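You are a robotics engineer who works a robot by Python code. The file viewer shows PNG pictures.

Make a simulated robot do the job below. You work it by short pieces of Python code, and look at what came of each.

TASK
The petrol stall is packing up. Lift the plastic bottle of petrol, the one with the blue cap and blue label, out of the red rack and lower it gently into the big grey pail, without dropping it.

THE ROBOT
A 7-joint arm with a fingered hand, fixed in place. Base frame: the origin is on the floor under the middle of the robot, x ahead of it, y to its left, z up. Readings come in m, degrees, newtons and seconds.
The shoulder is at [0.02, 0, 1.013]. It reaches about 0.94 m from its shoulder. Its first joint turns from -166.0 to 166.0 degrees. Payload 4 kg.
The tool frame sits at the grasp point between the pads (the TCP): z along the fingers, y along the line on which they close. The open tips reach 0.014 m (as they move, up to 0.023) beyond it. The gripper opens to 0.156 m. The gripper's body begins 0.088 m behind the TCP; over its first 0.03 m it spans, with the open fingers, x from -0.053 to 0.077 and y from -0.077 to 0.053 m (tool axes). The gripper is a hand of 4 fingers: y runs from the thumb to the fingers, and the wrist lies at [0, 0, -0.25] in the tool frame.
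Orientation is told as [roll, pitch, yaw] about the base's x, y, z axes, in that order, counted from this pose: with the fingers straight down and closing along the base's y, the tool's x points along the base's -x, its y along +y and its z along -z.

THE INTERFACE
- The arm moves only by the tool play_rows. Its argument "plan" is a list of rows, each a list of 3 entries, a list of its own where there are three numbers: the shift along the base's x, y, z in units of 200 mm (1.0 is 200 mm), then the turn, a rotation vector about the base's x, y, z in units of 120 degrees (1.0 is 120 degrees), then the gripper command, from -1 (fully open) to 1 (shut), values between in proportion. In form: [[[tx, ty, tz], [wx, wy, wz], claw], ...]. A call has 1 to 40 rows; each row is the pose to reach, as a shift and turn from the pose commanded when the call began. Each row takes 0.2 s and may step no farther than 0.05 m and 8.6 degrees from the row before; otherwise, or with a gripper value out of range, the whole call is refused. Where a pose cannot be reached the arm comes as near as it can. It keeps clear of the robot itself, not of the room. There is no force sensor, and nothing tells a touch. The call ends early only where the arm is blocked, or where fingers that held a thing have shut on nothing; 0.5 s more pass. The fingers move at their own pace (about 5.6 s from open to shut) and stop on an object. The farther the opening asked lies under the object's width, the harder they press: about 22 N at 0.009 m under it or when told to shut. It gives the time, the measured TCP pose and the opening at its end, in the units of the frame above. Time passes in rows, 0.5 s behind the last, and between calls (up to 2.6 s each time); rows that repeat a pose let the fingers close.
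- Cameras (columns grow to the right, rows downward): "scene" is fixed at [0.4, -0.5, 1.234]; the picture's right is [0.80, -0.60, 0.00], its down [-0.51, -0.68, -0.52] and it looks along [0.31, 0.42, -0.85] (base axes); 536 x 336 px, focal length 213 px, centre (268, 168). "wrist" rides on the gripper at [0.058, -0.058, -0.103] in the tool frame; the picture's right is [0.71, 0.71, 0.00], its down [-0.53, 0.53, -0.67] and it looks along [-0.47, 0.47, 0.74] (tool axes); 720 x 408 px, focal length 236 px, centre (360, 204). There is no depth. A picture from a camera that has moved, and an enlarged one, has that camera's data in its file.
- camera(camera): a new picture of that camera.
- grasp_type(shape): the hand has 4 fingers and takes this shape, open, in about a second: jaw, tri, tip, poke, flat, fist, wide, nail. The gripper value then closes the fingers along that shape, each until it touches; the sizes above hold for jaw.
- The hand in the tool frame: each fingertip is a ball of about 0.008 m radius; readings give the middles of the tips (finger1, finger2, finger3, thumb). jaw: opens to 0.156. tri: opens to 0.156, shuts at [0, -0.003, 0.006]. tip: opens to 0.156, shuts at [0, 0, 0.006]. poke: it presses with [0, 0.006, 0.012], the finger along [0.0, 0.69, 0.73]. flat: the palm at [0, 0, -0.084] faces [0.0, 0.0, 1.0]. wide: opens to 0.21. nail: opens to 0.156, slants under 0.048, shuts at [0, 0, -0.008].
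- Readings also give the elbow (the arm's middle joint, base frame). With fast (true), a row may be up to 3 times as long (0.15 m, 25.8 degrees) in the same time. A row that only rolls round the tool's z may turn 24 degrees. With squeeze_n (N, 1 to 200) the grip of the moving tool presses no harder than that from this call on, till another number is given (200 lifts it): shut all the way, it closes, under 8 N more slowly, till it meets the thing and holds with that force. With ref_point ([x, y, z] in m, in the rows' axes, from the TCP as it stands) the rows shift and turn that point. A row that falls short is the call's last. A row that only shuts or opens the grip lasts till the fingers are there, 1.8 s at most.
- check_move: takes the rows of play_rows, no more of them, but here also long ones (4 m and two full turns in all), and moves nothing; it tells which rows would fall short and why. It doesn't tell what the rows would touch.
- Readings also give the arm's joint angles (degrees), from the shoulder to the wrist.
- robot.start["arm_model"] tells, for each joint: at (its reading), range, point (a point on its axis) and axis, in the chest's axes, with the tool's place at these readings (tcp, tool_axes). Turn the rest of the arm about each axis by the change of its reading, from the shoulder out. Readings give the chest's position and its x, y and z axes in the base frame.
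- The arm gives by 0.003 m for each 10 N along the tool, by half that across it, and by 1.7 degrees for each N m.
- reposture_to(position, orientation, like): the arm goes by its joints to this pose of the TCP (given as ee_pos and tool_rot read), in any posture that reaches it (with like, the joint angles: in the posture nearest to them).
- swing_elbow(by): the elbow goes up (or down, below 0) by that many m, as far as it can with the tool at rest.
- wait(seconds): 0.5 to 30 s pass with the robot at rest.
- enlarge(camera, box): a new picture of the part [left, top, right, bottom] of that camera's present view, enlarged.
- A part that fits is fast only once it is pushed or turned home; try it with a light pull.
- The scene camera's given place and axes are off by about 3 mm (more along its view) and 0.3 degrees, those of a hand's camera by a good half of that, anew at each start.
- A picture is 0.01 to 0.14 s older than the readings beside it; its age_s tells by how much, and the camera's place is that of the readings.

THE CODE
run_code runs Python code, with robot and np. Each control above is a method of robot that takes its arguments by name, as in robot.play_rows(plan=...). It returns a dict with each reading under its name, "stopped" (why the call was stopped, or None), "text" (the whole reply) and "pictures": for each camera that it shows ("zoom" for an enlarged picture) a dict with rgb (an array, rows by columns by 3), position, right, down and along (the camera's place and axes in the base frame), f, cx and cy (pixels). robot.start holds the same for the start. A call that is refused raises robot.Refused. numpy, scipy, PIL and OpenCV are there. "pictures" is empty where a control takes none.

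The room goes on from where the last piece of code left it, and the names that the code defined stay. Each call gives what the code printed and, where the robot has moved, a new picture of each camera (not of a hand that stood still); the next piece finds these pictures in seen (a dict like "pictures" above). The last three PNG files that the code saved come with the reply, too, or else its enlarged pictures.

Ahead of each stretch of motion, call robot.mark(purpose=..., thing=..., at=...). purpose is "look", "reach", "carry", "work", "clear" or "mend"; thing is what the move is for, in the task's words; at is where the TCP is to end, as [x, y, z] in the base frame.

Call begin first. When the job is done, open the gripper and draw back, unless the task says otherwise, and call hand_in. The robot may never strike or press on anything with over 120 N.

Request:
begin()

```text
The code runs in /workdir/runs/start0.
clock: 0.0
ee_pos: [0.4805, 0.049, 0.8523]
tool_rot: [0.0, -0.1, 0.0]
width: 0.1562
shape: jaw
fingertips: [[0.086, -0.0004, 0.0055], [-0.0007, 0.0858, 0.0066], [-0.0859, 0.0007, 0.0063], [-0.0004, -0.0858, 0.0064]]
joint angles: [-5.7, 22.0, 0.4, 106.9, -0.2, 51.1, -83.8]
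elbow: [0.1764, 0.0156, 1.2999]
chest position: [-0.0006, 0.0003, 1.013]
chest axes: [[1.0, 0.0004, 0.0], [-0.0004, 1.0, 0.0], [0.0, 0.0, 1.0]]
at 0 s; pictures: scene, wrist
```

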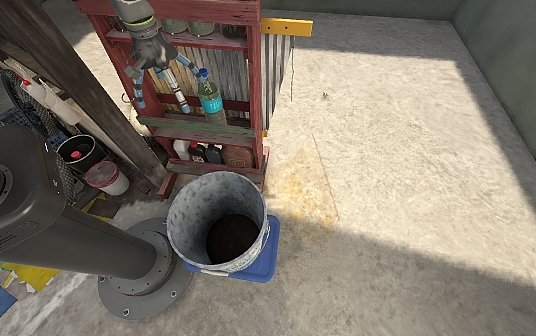

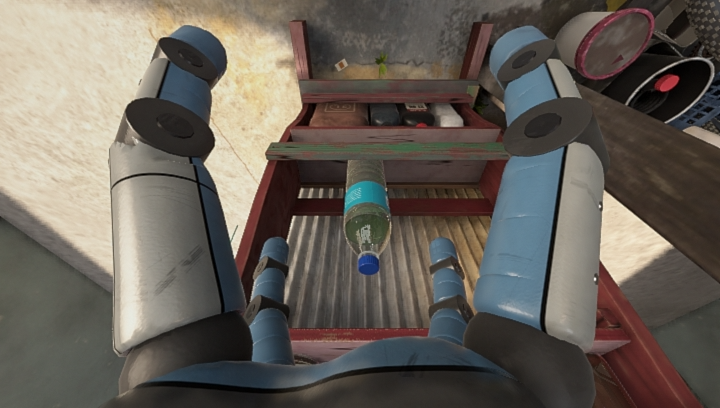

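```python
import pprint
s=robot.start
for k,v in s.items():
    if k not in('pictures','text'): print(k, v)
for c,p in s['pictures'].items():
    print(c,{k:v for k,v in p.items() if k!='rgb'})
from PIL import Image
z1=robot.enlarge(camera='scene',box=[120,0,320,200]); 
z2=robot.enlarge(camera='scene',box=[150,160,300,290]);
z3=robot.enlarge(camera='wrist',box=[260,110,520,350]);
for z in (z1,z2,z3):
    print({k:v for k,v in z['pictures']['zoom'].items() if k!='rgb'}, z['pictures']['zoom']['rgb'].shape)
```

```text
stopped None
clock 0.0
ee_pos [0.4805, 0.049, 0.8523]
tool_rot [0.0, -0.1, 0.0]
width 0.1562
shape jaw
fingertips [[0.086, -0.0004, 0.0055], [-0.0007, 0.0858, 0.0066], [-0.0859, 0.0007, 0.0063], [-0.0004, -0.0858, 0.0064]]
joint angles [-5.7, 22.0, 0.4, 106.9, -0.2, 51.1, -83.8]
elbow [0.1764, 0.0156, 1.2999]
chest position [-0.0006, 0.0003, 1.013]
chest axes [[1.0, 0.0004, 0.0], [-0.0004, 1.0, 0.0], [0.0, 0.0, 1.0]]
arm_model {'at': [-5.74, 22.03, 0.4, 106.85, -0.2, 51.12, -83.79], 'range': [[-164.0, 164.0], [-84.0, 118.0], [-147.0, 147.0], [2.0, 147.0], [-164.0, 164.0], [-115.0, 55.0], [-172.0, 172.0]], 'point': [[0.02, 0.0, -0.1647], [0.02, 0.0, 0.0], [0.0565, 0.0037, 0.0906], [0.1759, 0.0159, 0.2879], [0.2894, 0.0282, 0.2437], [0.4811, 0.0491, 0.0882], [0.4811, 0.0491, 0.0182]], 'axis': [[0.0, 0.0, -1.0], [-0.1, 0.995, 0.0], [0.3733, 0.0375, 0.927], [-0.1064, 0.9943, 0.0026], [0.7738, 0.0845, -0.6278], [-0.1086, 0.9941, -0.0001], [0.0, -0.0001, -1.0]], 'slides': [False, False, False, False, False, False, False], 'tcp': [0.4811, 0.0491, -0.1621], 'tool_axes': [[-1.0, -0.0004, 0.0], [-0.0004, 1.0, -0.0001], [0.0, -0.0001, -1.0]]}
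scene {'position': array([ 0.4  , -0.5  ,  1.234]), 'right': array([ 0.8003, -0.5996,  0.    ]), 'down': array([-0.5111, -0.6821, -0.523 ]), 'along': array([ 0.3136,  0.4185, -0.8524]), 'f': 213.1, 'cx': 268.0, 'cy': 168.0, 'age_s': 0.066}
wrist {'position': array([ 0.424 , -0.0078,  0.9548]), 'right': array([-0.7081,  0.7061, -0.0011]), 'down': array([0.5253, 0.5278, 0.6675]), 'along': array([ 0.4719,  0.472 , -0.7446]), 'f': 235.6, 'cx': 360.0, 'cy': 204.0, 'age_s': 0.034}
{'position': array([ 0.4  , -0.5  ,  1.234]), 'right': array([ 0.8003, -0.5996,  0.    ]), 'down': array([-0.5111, -0.6821, -0.523 ]), 'along': array([ 0.3136,  0.4185, -0.8524]), 'f': 358.0, 'cx': 348.6, 'cy': 282.2, 'age_s': 0.066} (336, 536, 3)
{'position': array([ 0.4  , -0.5  ,  1.234]), 'right': array([ 0.8003, -0.5996,  0.    ]), 'down': array([-0.5111, -0.6821, -0.523 ]), 'along': array([ 0.3136,  0.4185, -0.8524]), 'f': 550.7, 'cx': 379.1, 'cy': 20.7, 'age_s': 0.066} (336, 536, 3)
{'position': array([ 0.424 , -0.0078,  0.9548]), 'right': array([-0.7081,  0.7061, -0.0011]), 'down': array([0.5253, 0.5278, 0.6675]), 'along': array([ 0.4719,  0.472 , -0.7446]), 'f': 400.6, 'cx': 309.0, 'cy': 159.8, 'age_s': 0.034} (408, 720, 3)
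at 0 s; pictures: 002_zoom.png, 003_zoom.png, 004_zoom.png
```

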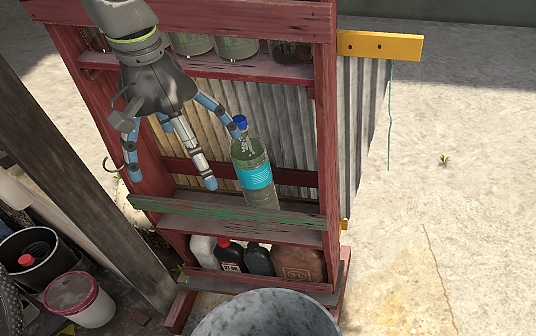

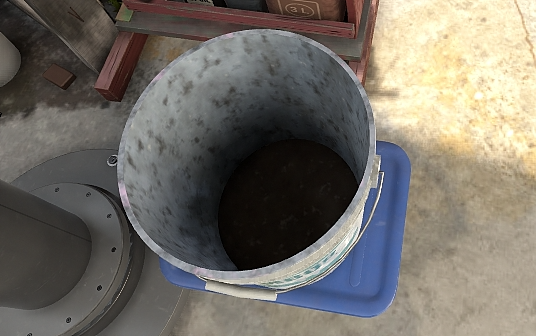

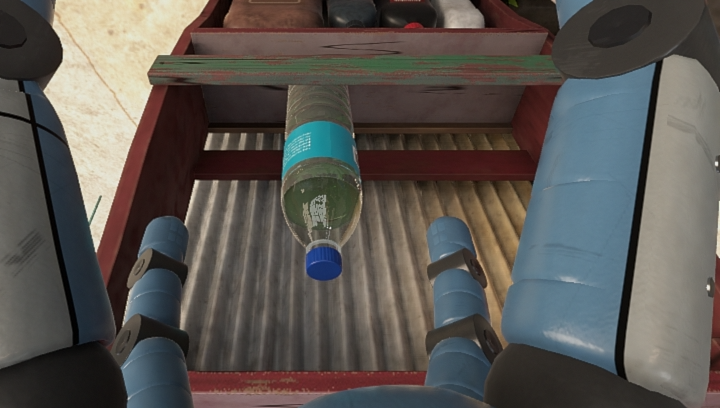

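```python
S0=s['pictures']['scene']; W0=s['pictures']['wrist']
def ray(p,u,v):
    d=p['along']+p['right']*(u-p['cx'])/p['f']+p['down']*(v-p['cy'])/p['f']
    return np.array(p['position']),d/np.linalg.norm(d)
def tri(*rs):
    A=np.zeros((3,3));b=np.zeros(3)
    for o,d in rs:
        M=np.eye(3)-np.outer(d,d);A+=M;b+=M@o
    x=np.linalg.solve(A,b)
    return x,[float(np.linalg.norm(np.cross(x-o,d))) for o,d in rs]
def proj(p,X):
    d=np.array(X)-p['position']
    return np.array([p['cx']+p['f']*(d@p['right'])/(d@p['along']),p['cy']+p['f']*(d@p['down'])/(d@p['along'])])
def onz(r,z):
    o,d=r; return o+d*(z-o[2])/d[2]
def zoom(cam,box,name,k=2):
    z=robot.enlarge(camera=cam,box=box)['pictures']['zoom']
    z=dict(z)
    im=Image.fromarray(z['rgb']); im=im.resize((im.width*k,im.height*k),Image.BICUBIC); im.save(name)
    z['rgb']=np.array(im); z['f']*=k; z['cx']*=k; z['cy']*=k
    return z
A=zoom('scene',[160,55,280,145],'a.png')
B=zoom('wrist',[290,130,450,290],'b.png')
C=zoom('scene',[90,0,280,120],'c.png')
```

```text
at 0 s; pictures: a.png, b.png, c.png
```

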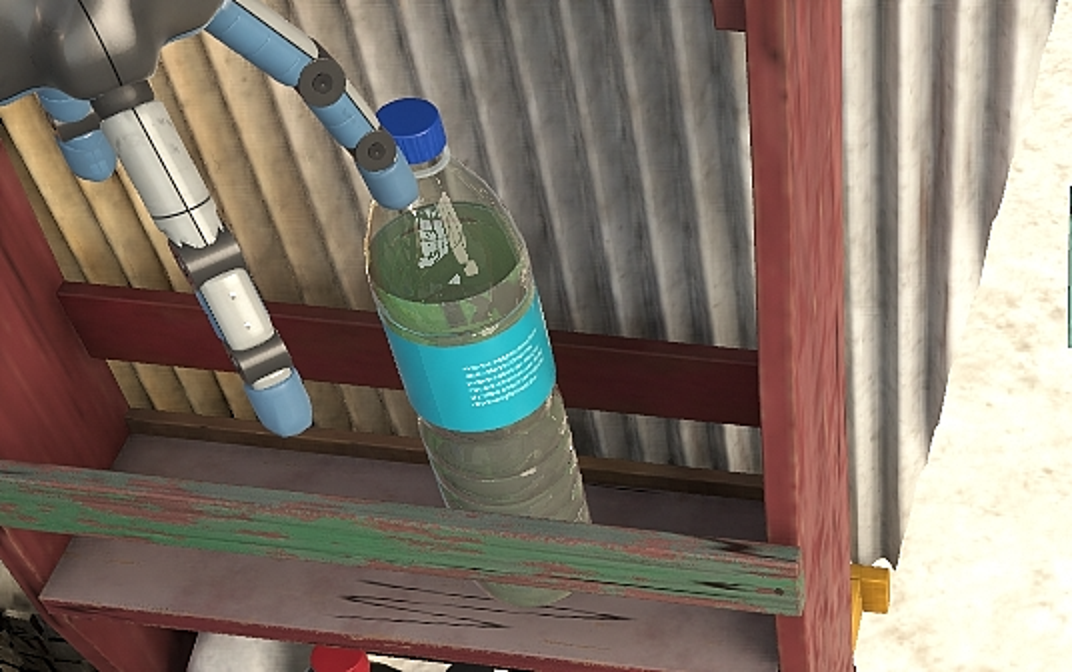

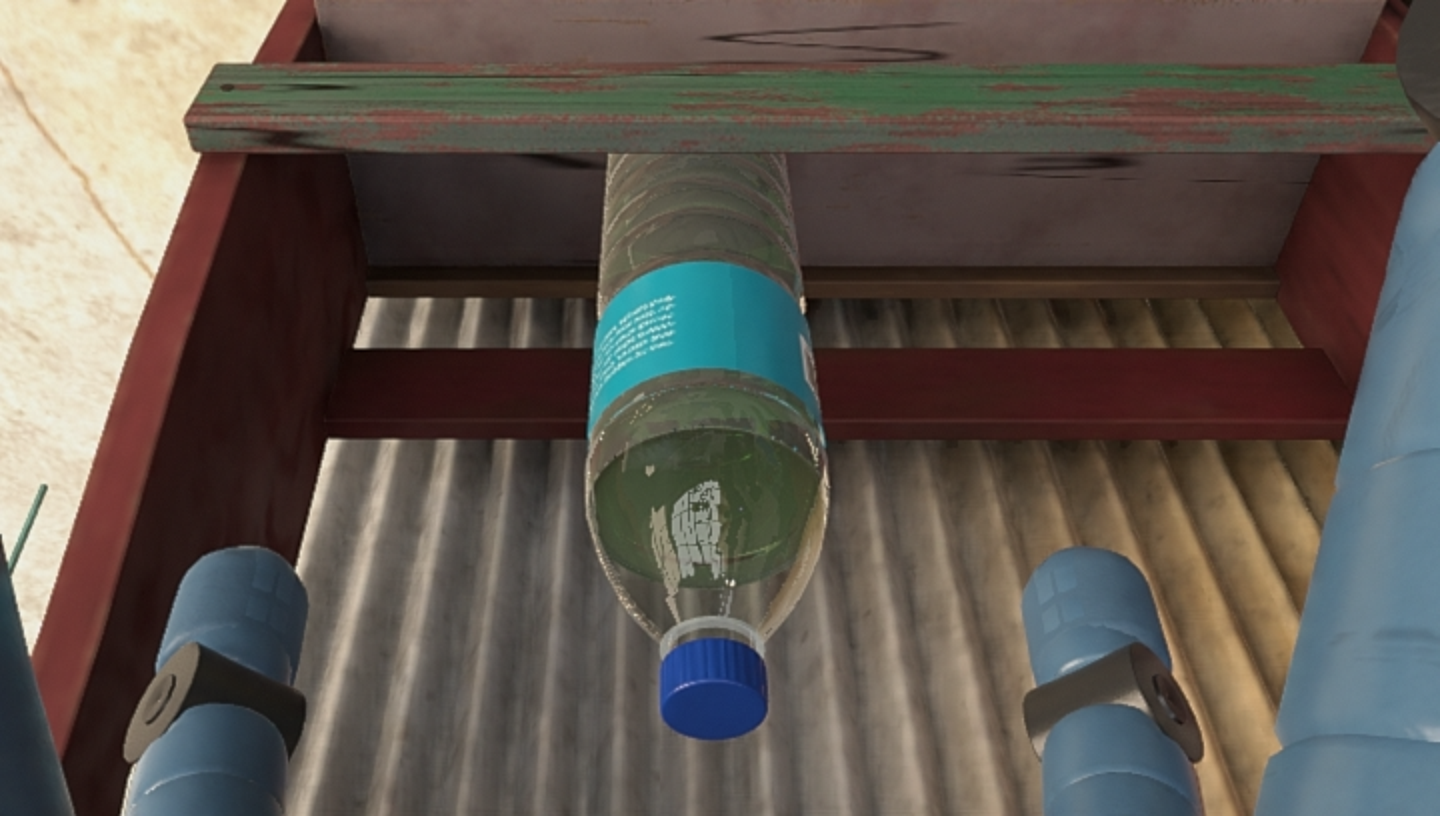

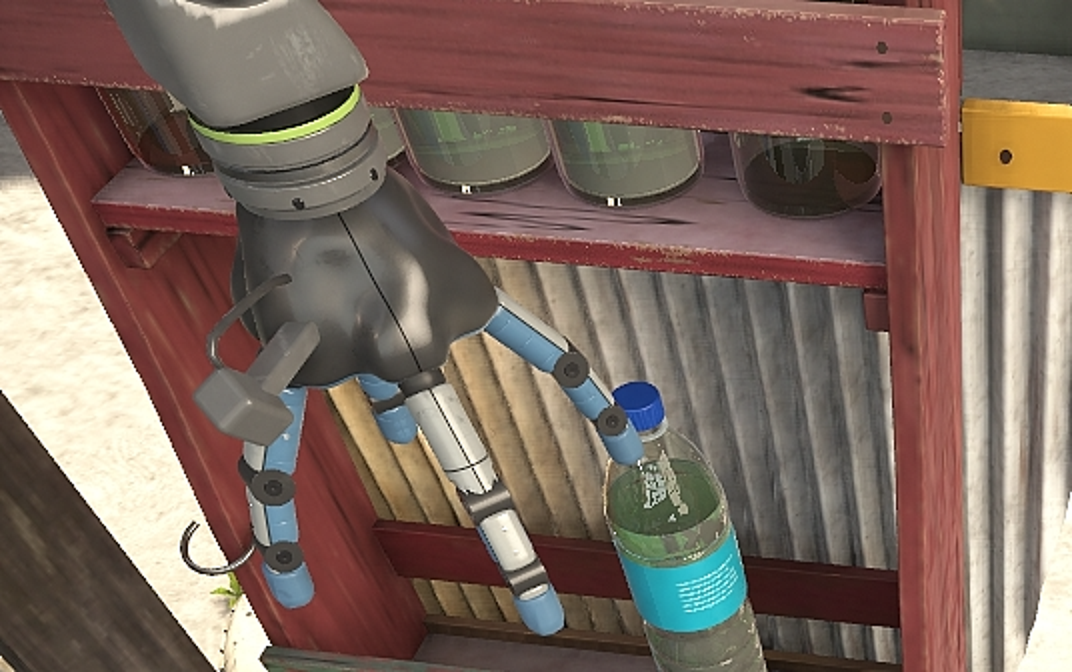

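```python
np.set_printoptions(precision=4,suppress=True)
P={}
for n,a,b in [('cap',(407,117),(713,710)),('railFT',(798,578),(185,122)),('railBT',(798,548),(197,152)),('railFB',(798,614),(216,64)),('nail',(779,592),(227,88)),
  ('backrail_left_topfront',(60,294),(1346,422)),('backrail_left_bottom',(92,357),(1324,349)),('shelf back left',(130,434),(1278,266))]:
    x,e=tri(ray(A,*a),ray(B,*b));P[n]=x;print(n,x,np.round(e,4))
D=zoom('wrist',[240,60,520,220],'d.png')
E=zoom('wrist',[240,280,640,408],'e.png')
F=zoom('scene',[125,95,285,200],'f.png')
```

```text
cap [0.6407 0.2279 0.7475] [0.0019 0.0019]
railFT [0.7272 0.0265 0.5307] [0.0049 0.0049]
railBT [0.7337 0.0373 0.5384] [0.002 0.002]
railFB [0.7228 0.0258 0.4969] [0.0012 0.0012]
nail [0.7157 0.0329 0.5161] [0.0018 0.0018]
backrail_left_topfront [0.4758 0.5113 0.5335] [0.0023 0.0023]
backrail_left_bottom [0.474  0.5527 0.4498] [0.0012 0.0012]
shelf back left [0.4706 0.5436 0.385 ] [0.0012 0.0012]
at 0 s; pictures: d.png, e.png, f.png
```

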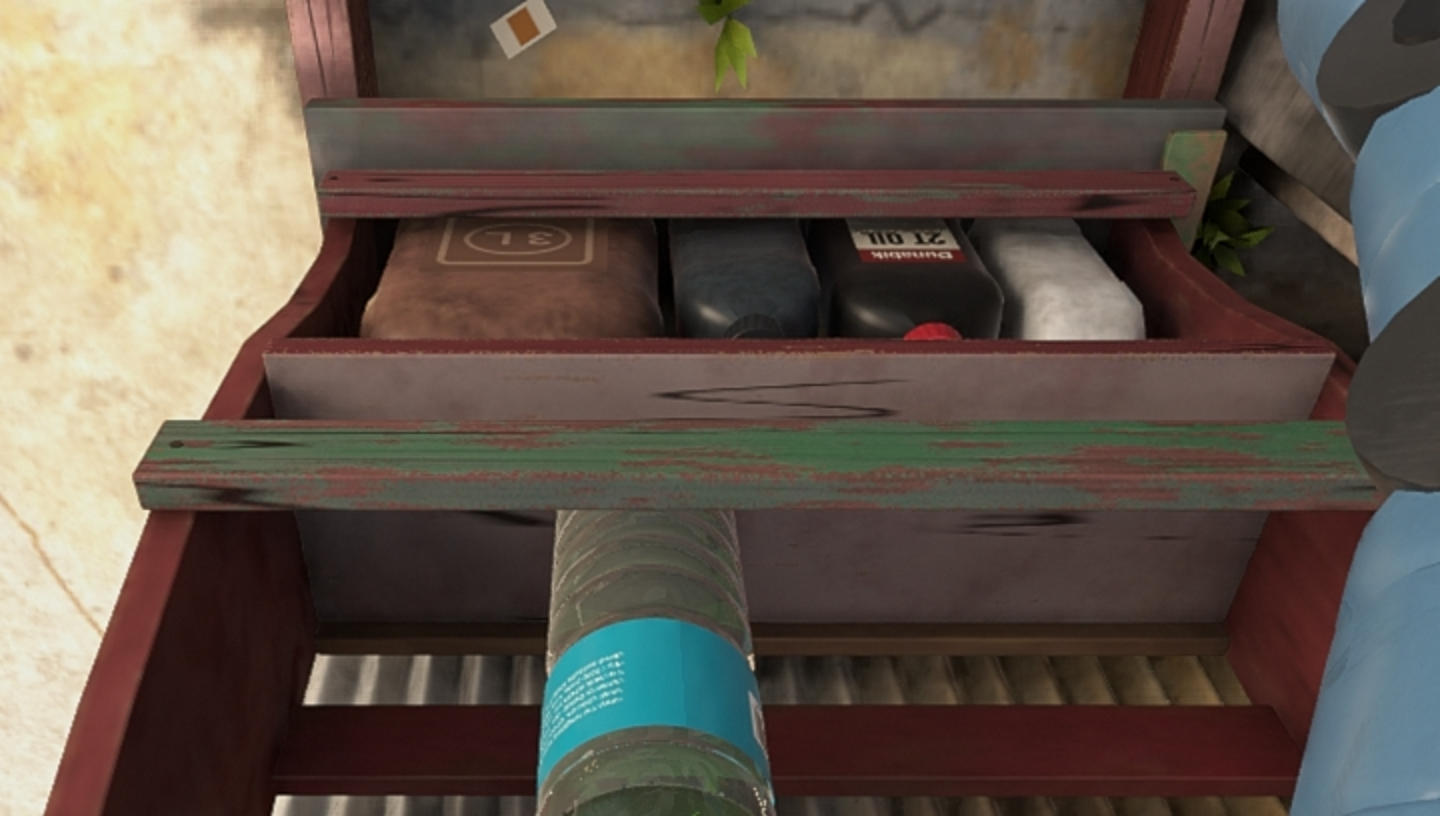

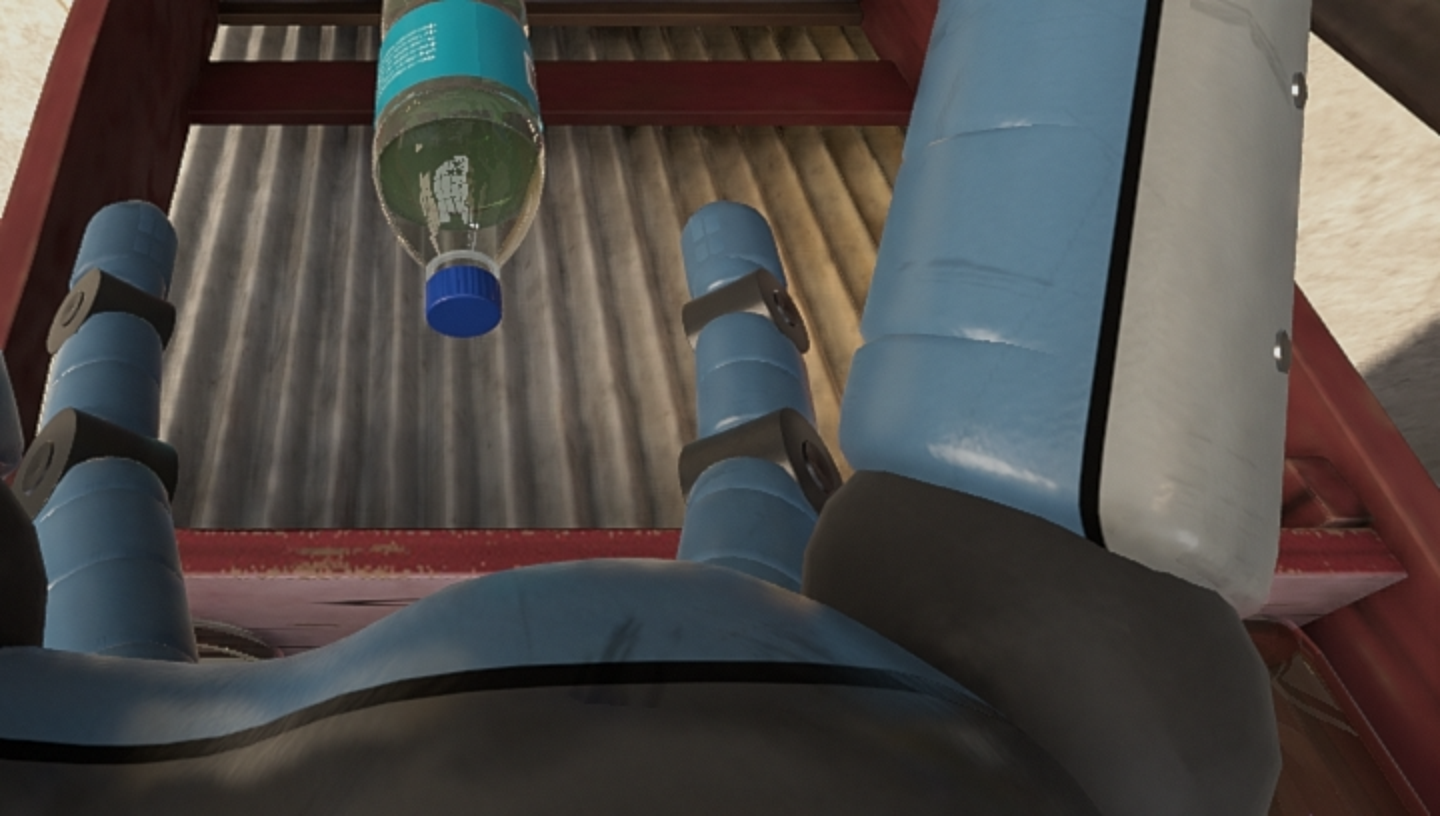

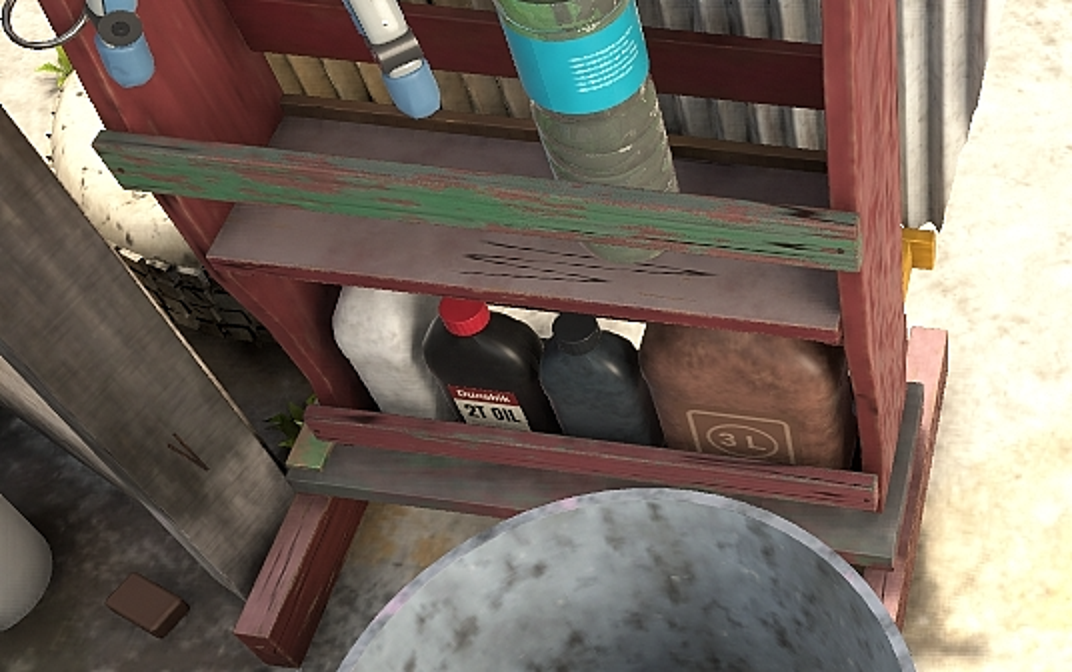

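```python
nn=np.array([1,1,0])/2**.5; tt=np.array([-1,1,0])/2**.5
def rk(x): return np.array([x@nn,x@tt,x[2]])
for n,(p,a),(q,b) in [('shelfFL',(F,(207,259)),(D,(1335,354))),('shelfFR',(F,(836,331)),(D,(263,353))),('shelfBL',(F,(285,117)),(D,(1226,624))),
  ('railFT',(F,(857,238)),(D,(134,479))),('railBT',(F,(857,214)),(D,(146,509))),('railFB',(F,(857,270)),(D,(164,421))),
  ('upFLtop',(C,(93,203)),(E,(1407,574))),('upFLbot',(C,(104,226)),(E,(1372,530))),
  ('lowrailR',(F,(877,488)),(D,(319,194))),('lowrailL',(F,(305,417)),(D,(1196,192))),('baseL',(F,(287,477)),(D,(1224,108)))]:
    x,e=tri(ray(p,*a),ray(q,*b));P[n]=x;print(n,x,rk(x),np.round(e,4))
print('cap',rk(P['cap']))
G=zoom('scene',[160,165,285,290],'g.png')
H=zoom('scene',[190,200,270,280],'h.png')
I=zoom('scene',[0,0,536,336],'i.png')
```

```text
shelfFL [0.3575 0.4136 0.3989] [0.5453 0.0397 0.3989] [0.0015 0.0015]
shelfFR [0.7132 0.046  0.4141] [ 0.5368 -0.4718  0.4141] [0.0015 0.0015]
shelfBL [0.4718 0.5515 0.3771] [0.7236 0.0564 0.3771] [0.001 0.001]
railFT [0.7275 0.0267 0.5311] [ 0.5333 -0.4955  0.5311] [0.0044 0.0044]
railBT [0.7341 0.0373 0.5378] [ 0.5455 -0.4927  0.5378] [0.002 0.002]
railFB [0.7229 0.0255 0.4972] [ 0.5292 -0.4932  0.4972] [0.0011 0.0011]
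upFLtop [0.4144 0.4202 0.8584] [0.5902 0.0042 0.8584] [0.0004 0.0004]
upFLbot [0.4137 0.4253 0.8437] [0.5932 0.0082 0.8437] [0.0004 0.0004]
lowrailR [0.7316 0.0362 0.1745] [ 0.543  -0.4917  0.1745] [0. 0.]
lowrailL [0.3473 0.4188 0.1752] [0.5417 0.0505 0.1752] [0.0022 0.0022]
baseL [0.3031 0.4175 0.1132] [0.5095 0.0808 0.1132] [0.0016 0.0016]
cap [ 0.6142 -0.2919  0.7475]
at 0 s; pictures: g.png, h.png, i.png
```

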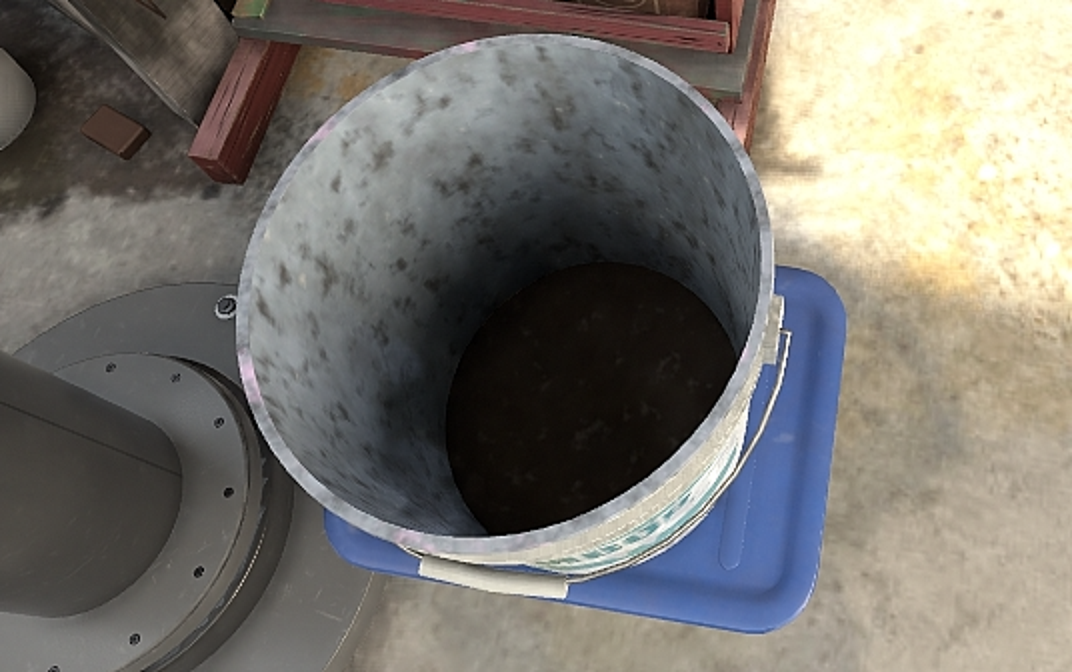

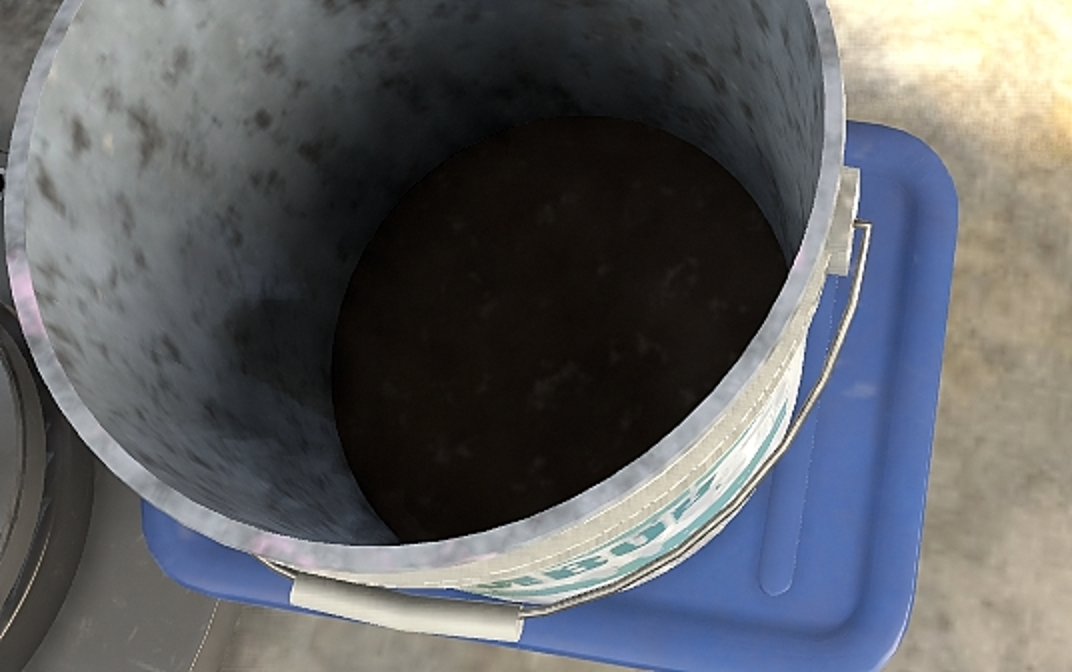

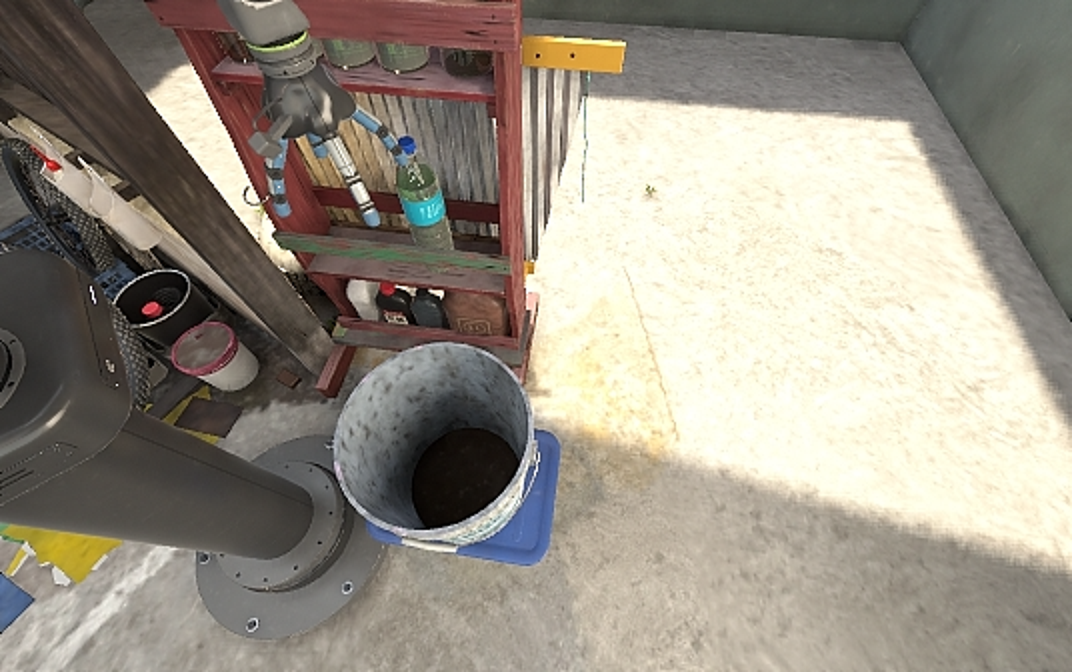

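```python
from scipy.optimize import least_squares
def fitc(p,pts,z):
    X=np.array([onz(ray(p,*q),z)[:2] for q in pts])
    r=least_squares(lambda c:np.linalg.norm(X-c[:2],axis=1)-c[2],[*X.mean(0),0.1])
    return r.x,np.abs(r.fun).max()
rim_out=[(540,33),(470,40),(400,68),(320,126),(262,212),(236,320),(250,410),(300,488),(380,538),(470,554),(560,541),(640,503),(715,432),(760,340),(774,260),(760,175),(715,105),(640,54)]
bot=[(590,116),(520,126),(450,160),(390,218),(348,290),(332,370),(340,450),(375,520),(660,128),(730,170),(775,230)]
for z in (0.5,0.55,0.6,0.65,0.7,0.75):
    print('rim',z,fitc(G,rim_out,z))
for z in (0.1,0.15,0.2,0.25,0.3,0.35,0.4):
    print('bot',z,fitc(H,bot,z))
# bottle profile from wrist silhouette
ax=P['cap'].copy()
def prof(p,uv):
    o,d=ray(p,*uv); dh=d[:2]; t=(ax[:2]-o[:2])@dh/(dh@dh); X=o+d*t
    return round(X[2],4), round(float(np.cross(dh/np.linalg.norm(dh),X[:2]-ax[:2])),4)
for l,r in [((660,705),(767,705)),((660,668),(766,668)),((660,645),(764,645)),((640,622),(783,622)),((610,580),(811,580)),((590,525),(828,525)),((585,475),(830,475)),((589,420),(823,420)),((596,330),(810,330)),((602,230),(797,230)),((608,160),(787,160))]:
    print(prof(B,l),prof(B,r))
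J=zoom('wrist',[340,225,400,285],'j.png')
K=zoom('scene',[185,62,225,102],'k.png')
```

```text
rim 0.5 (array([ 0.4108, -0.1846,  0.1768]), np.float64(0.001702395402367718))
rim 0.55 (array([ 0.4101, -0.2061,  0.1648]), np.float64(0.0015864284127634076))
rim 0.6 (array([ 0.4093, -0.2276,  0.1527]), np.float64(0.0014704614235855062))
rim 0.65 (array([ 0.4086, -0.2491,  0.1407]), np.float64(0.0013544944342758491))
rim 0.7 (array([ 0.4079, -0.2706,  0.1286]), np.float64(0.0012385274450210926))
rim 0.75 (array([ 0.4071, -0.292 ,  0.1166]), np.float64(0.001122560456001856))
bot 0.1 (array([ 0.4117, -0.1911,  0.1444]), np.float64(0.001144281901908073))
bot 0.15 (array([ 0.4111, -0.2047,  0.1381]), np.float64(0.0010938285553861449))
bot 0.2 (array([ 0.4106, -0.2183,  0.1317]), np.float64(0.0010433752101055849))
bot 0.25 (array([ 0.4101, -0.2319,  0.1253]), np.float64(0.0009929218630565784))
bot 0.3 (array([ 0.4096, -0.2455,  0.119 ]), np.float64(0.0009424685162164465))
bot 0.35 (array([ 0.4091, -0.2592,  0.1126]), np.float64(0.0008920151691778899))
bot 0.4 (array([ 0.4086, -0.2728,  0.1062]), np.float64(0.0008415618229747207))
(np.float64(0.7481), -0.016) (np.float64(0.749), 0.0167)
(np.float64(0.7348), -0.016) (np.float64(0.7357), 0.0172)
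(np.float64(0.7261), -0.0161) (np.float64(0.7271), 0.0171)
(np.float64(0.7175), -0.0227) (np.float64(0.719), 0.0237)
(np.float64(0.7015), -0.033) (np.float64(0.7037), 0.034)
(np.float64(0.6786), -0.0408) (np.float64(0.6816), 0.0419)
(np.float64(0.6554), -0.0438) (np.float64(0.659), 0.0448)
(np.float64(0.6268), -0.0438) (np.float64(0.6307), 0.045)
(np.float64(0.5733), -0.0437) (np.float64(0.5779), 0.0447)
(np.float64(0.5021), -0.0442) (np.float64(0.5074), 0.0449)
(np.float64(0.442), -0.0438) (np.float64(0.448), 0.0447)
at 0 s; pictures: j.png, k.png
```

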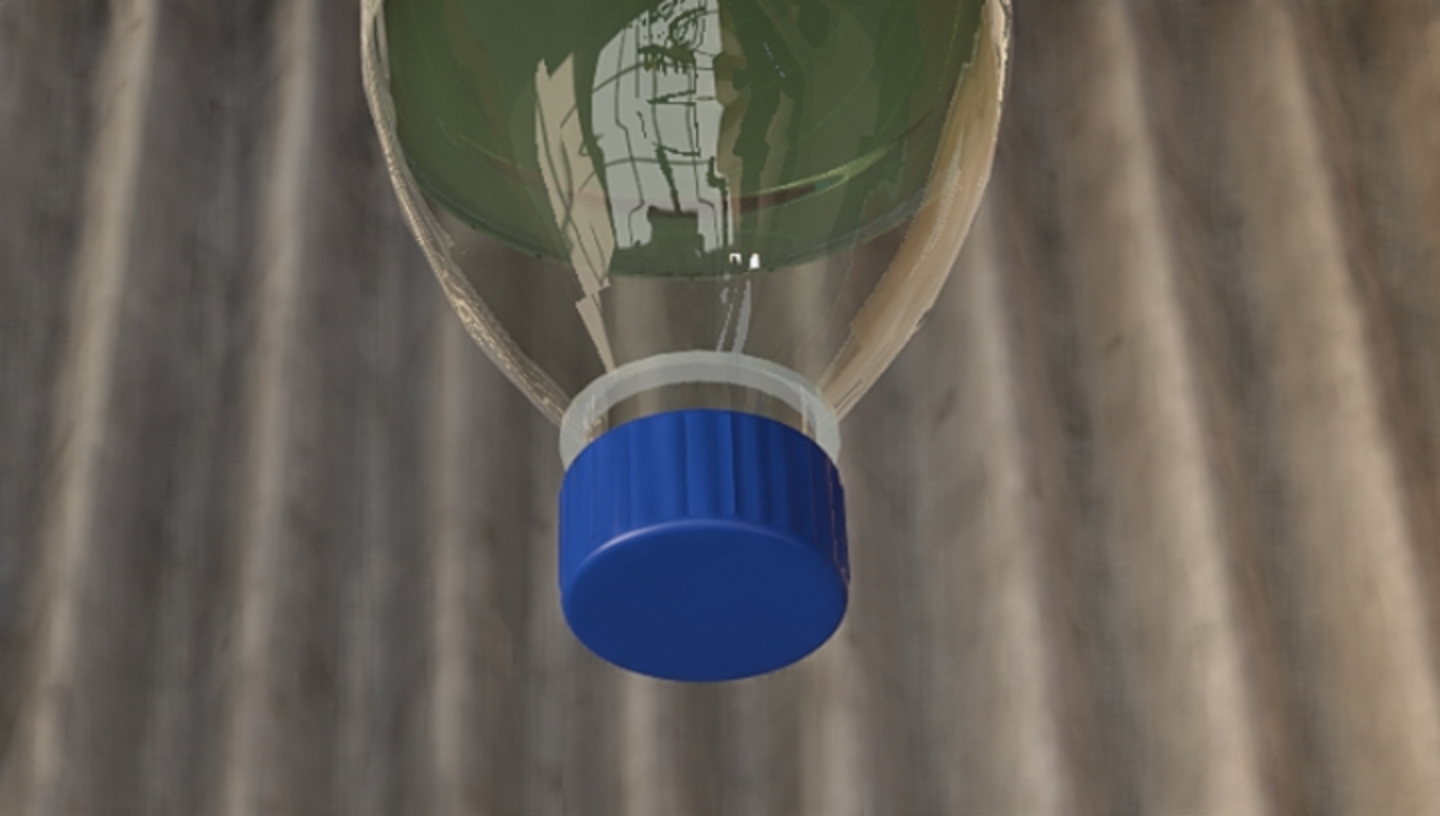

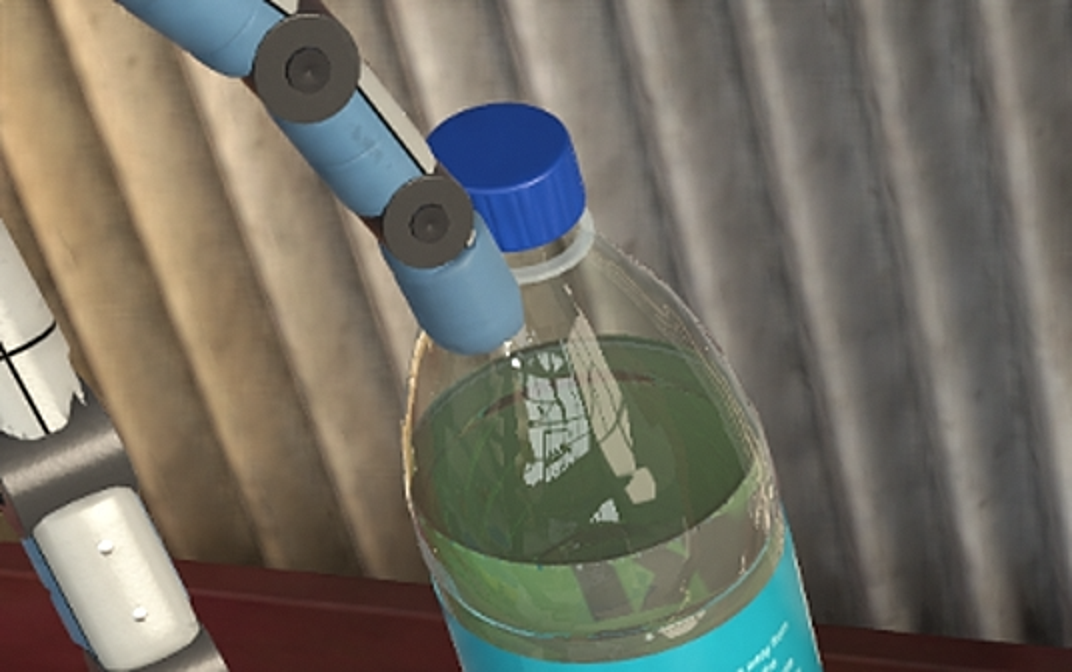

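```python
def onplane(r,n,c):
    o,d=r; n=np.array(n,float); return o+d*(c-o@n)/(d@n)
L=zoom('scene',[115,20,215,120],'l.png')
M=zoom('scene',[160,40,215,90],'m.png')
N=zoom('scene',[120,55,200,118],'n.png')
tcp0=np.array(s['ee_pos'])
for nme,uv in [('mid',(571,370)),('dist',(612,421)),('mid1',(272,487)),('dist1',(284,556))]:
    print(nme,onplane(ray(C,*uv),[0,1,0],0.049-0.009)-tcp0)
for t in s['fingertips']:
    X=tcp0+np.array([-t[0],t[1],-t[2]]); print(proj(C,X),proj(L,X),proj(N,X),proj(W0,X))
```

```text
mid [ 0.0712 -0.009   0.0432]
dist [ 0.0828 -0.009   0.0115]
mid1 [-0.0706 -0.009   0.0437]
dist1 [-0.0818 -0.009   0.012 ]
[287.8869 579.612 ] [372.6086 561.126 ] [330.0474 517.4113] [513.9143  57.71  ]
[395.4076 420.2285] [501.648  369.8444] [534.8523 213.8186] [440.9421 247.6036]
[618.4274 440.3789] [769.3016 394.0275] [959.659  252.2009] [279.2327 247.7033]
[538.757  606.0307] [673.6865 592.832 ] [807.9034 567.7335] [208.3962  58.747 ]
at 0 s; pictures: l.png, m.png, n.png
```

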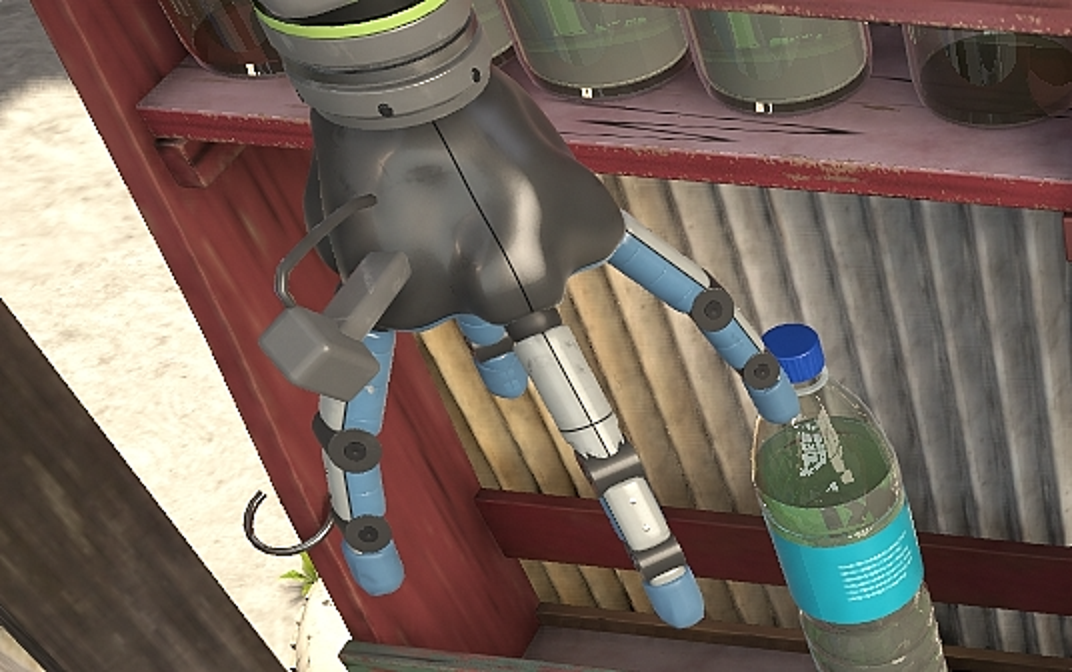

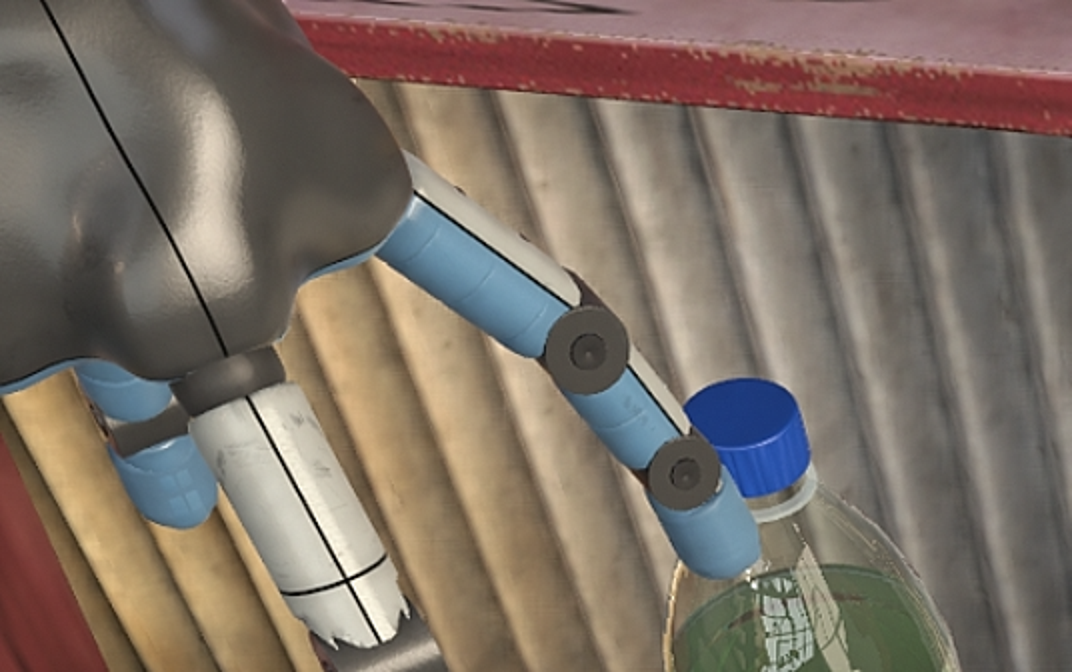

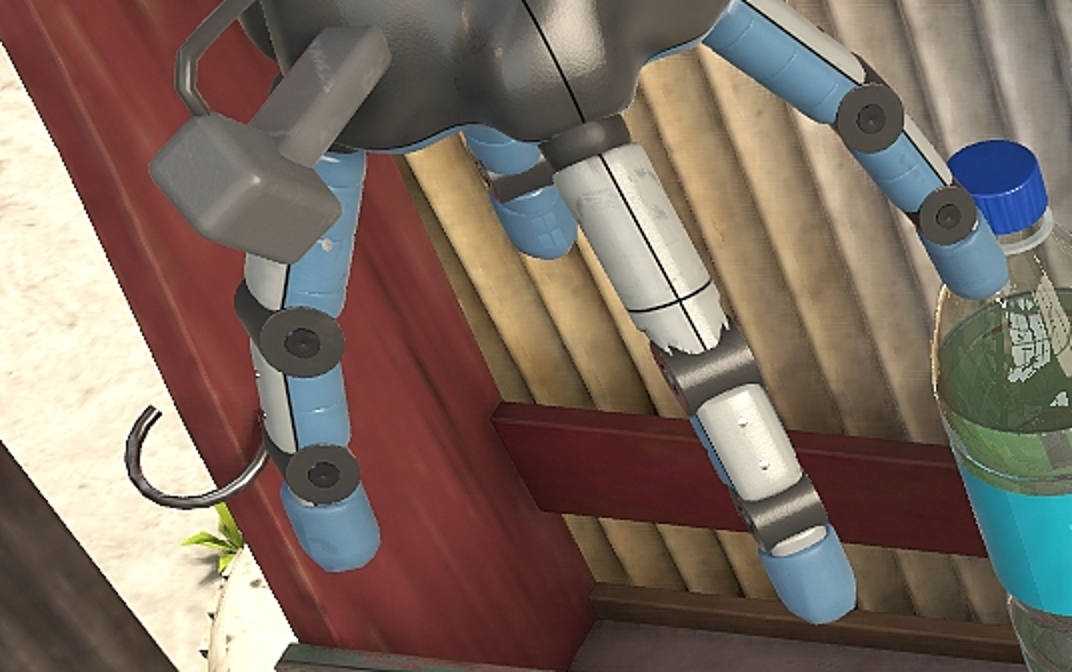

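```python
silJ=[(362,20),(372,100),(392,175),(425,255),(470,330),(520,385),(560,425),(1012,20),(1003,110),(988,190),(955,260),(905,338),(870,385),(838,420)]
silB=[(590,525),(828,525),(585,475),(830,475),(589,420),(823,420)]
# cap top circle
print('captop J',fitc(J,[(563,600),(590,555),(640,530),(705,521),(770,530),(820,556),(848,600),(820,648),(765,675),(705,682),(640,673),(590,645)],0.7475))
print('captop K',fitc(K,[(430,135),(455,113),(505,102),(548,113),(570,140),(555,168),(520,185),(480,189)],0.7475))
cx=fitc(J,[(563,600),(590,555),(640,530),(705,521),(770,530),(820,556),(848,600),(820,648),(765,675),(705,682),(640,673),(590,645)],0.7475)[0][:2]
def dense(pts):
    pts=np.array(pts,float); return np.concatenate([np.linspace(pts[i],pts[i+1],10) for i in range(len(pts)-1)])
rl=[ray(J,*q) for q in dense(silJ[:7])]+[ray(B,*q) for q in dense(silB[0::2])]
rr=[ray(J,*q) for q in dense(silJ[7:])]+[ray(B,*q) for q in dense(silB[1::2])]
for z in np.arange(0.63,0.725,0.005):
    print(round(z,3),[round(min(np.linalg.norm(onz(r,z)[:2]-cx) for r in R_),4) for R_ in (rl,rr)])
def front(p,uv,r):
    o,d=ray(p,*uv); dh=d[:2]; t=((cx-o[:2])@dh/np.linalg.norm(dh)-r)/np.linalg.norm(dh); return (o+d*t)[2]
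print('cap bottom',front(J,(702,409),0.0165),'ring',front(J,(702,351),0.017),front(J,(702,362),0.017),'liquid',front(B,(708,428),0.043),'label',front(B,(708,368),0.044),front(B,(705,261),0.044))
print('bottom (scene)',[front(A,(535,606),r) for r in (0.03,0.035,0.04,0.044)])
def line2(p,a1,a2,q,b1,b2):
    o1,d1=ray(q,*b1);_,d2=ray(q,*b2);n=np.cross(d1,d2)
    return [rk(onplane(ray(p,*a),n,n@o1)) for a in (a1,a2)]
print('up bot',line2(C,(104,226),(884,290),E,(180,529),(1372,529)))
print('up top',line2(C,(93,203),(884,266),E,(190,574),(1407,573)))
print('rail BT',line2(F,(102,130),(857,214),D,(146,509),(1380,509)))
print('rail FB',line2(F,(124,187),(857,270),D,(164,421),(1345,421)))
print('shelf F',line2(F,(207,259),(836,331),D,(263,353),(1335,354)))
for nv in (0.53,0.55,0.57):
    print('uprail',nv,rk(onplane(ray(C,943,146),nn,nv)),rk(onplane(ray(C,943,12),nn,nv)))
```

```text
captop J (array([0.643 , 0.2313, 0.0165]), np.float64(0.00056862980492128))
captop K (array([0.6392, 0.2248, 0.0159]), np.float64(0.0006250267590863674))
0.63 [np.float64(0.0451), np.float64(0.0449)]
0.635 [np.float64(0.0451), np.float64(0.0449)]
0.64 [np.float64(0.0451), np.float64(0.0448)]
0.645 [np.float64(0.0451), np.float64(0.0448)]
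0.65 [np.float64(0.045), np.float64(0.0448)]
0.655 [np.float64(0.0443), np.float64(0.0444)]
0.66 [np.float64(0.0437), np.float64(0.0437)]
0.665 [np.float64(0.0431), np.float64(0.0429)]
0.67 [np.float64(0.0422), np.float64(0.042)]
0.675 [np.float64(0.041), np.float64(0.041)]
0.68 [np.float64(0.0395), np.float64(0.0398)]
0.685 [np.float64(0.0377), np.float64(0.0379)]
0.69 [np.float64(0.0357), np.float64(0.0356)]
0.695 [np.float64(0.0333), np.float64(0.0328)]
0.7 [np.float64(0.0306), np.float64(0.03)]
0.705 [np.float64(0.0273), np.float64(0.027)]
0.71 [np.float64(0.0238), np.float64(0.0238)]
0.715 [np.float64(0.0202), np.float64(0.0201)]
0.72 [np.float64(0.0174), np.float64(0.0173)]
cap bottom 0.7322503506965208 ring 0.7243985829080272 0.725977028318703 liquid 0.6667158652683896 label 0.6375437388517484 0.5742778789461018
bottom (scene) [np.float64(0.40114332710731926), np.float64(0.4067662801888924), np.float64(0.4123892332704655), np.float64(0.41688759573572387)]
up bot [array([0.5924, 0.008 , 0.8439]), array([ 0.5885, -0.4743,  0.8462])]
up top [array([0.593 , 0.0064, 0.857 ]), array([ 0.5899, -0.4751,  0.8592])]
rail BT [array([0.5507, 0.0555, 0.531 ]), array([ 0.5582, -0.4888,  0.5206])]
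rail FB [array([0.5301, 0.0482, 0.4957]), array([ 0.5346, -0.4913,  0.489 ])]
shelf F [array([0.543 , 0.0352, 0.4026]), array([ 0.5434, -0.469 ,  0.4028])]
uprail 0.53 [ 0.53   -0.5229  0.9518] [ 0.53   -0.5251  1.0049]
uprail 0.55 [ 0.55   -0.5191  0.9424] [ 0.55   -0.5214  0.9973]
uprail 0.57 [ 0.57   -0.5154  0.933 ] [ 0.57   -0.5177  0.9896]
at 0 s; pictures: none, as the robot has not moved
```

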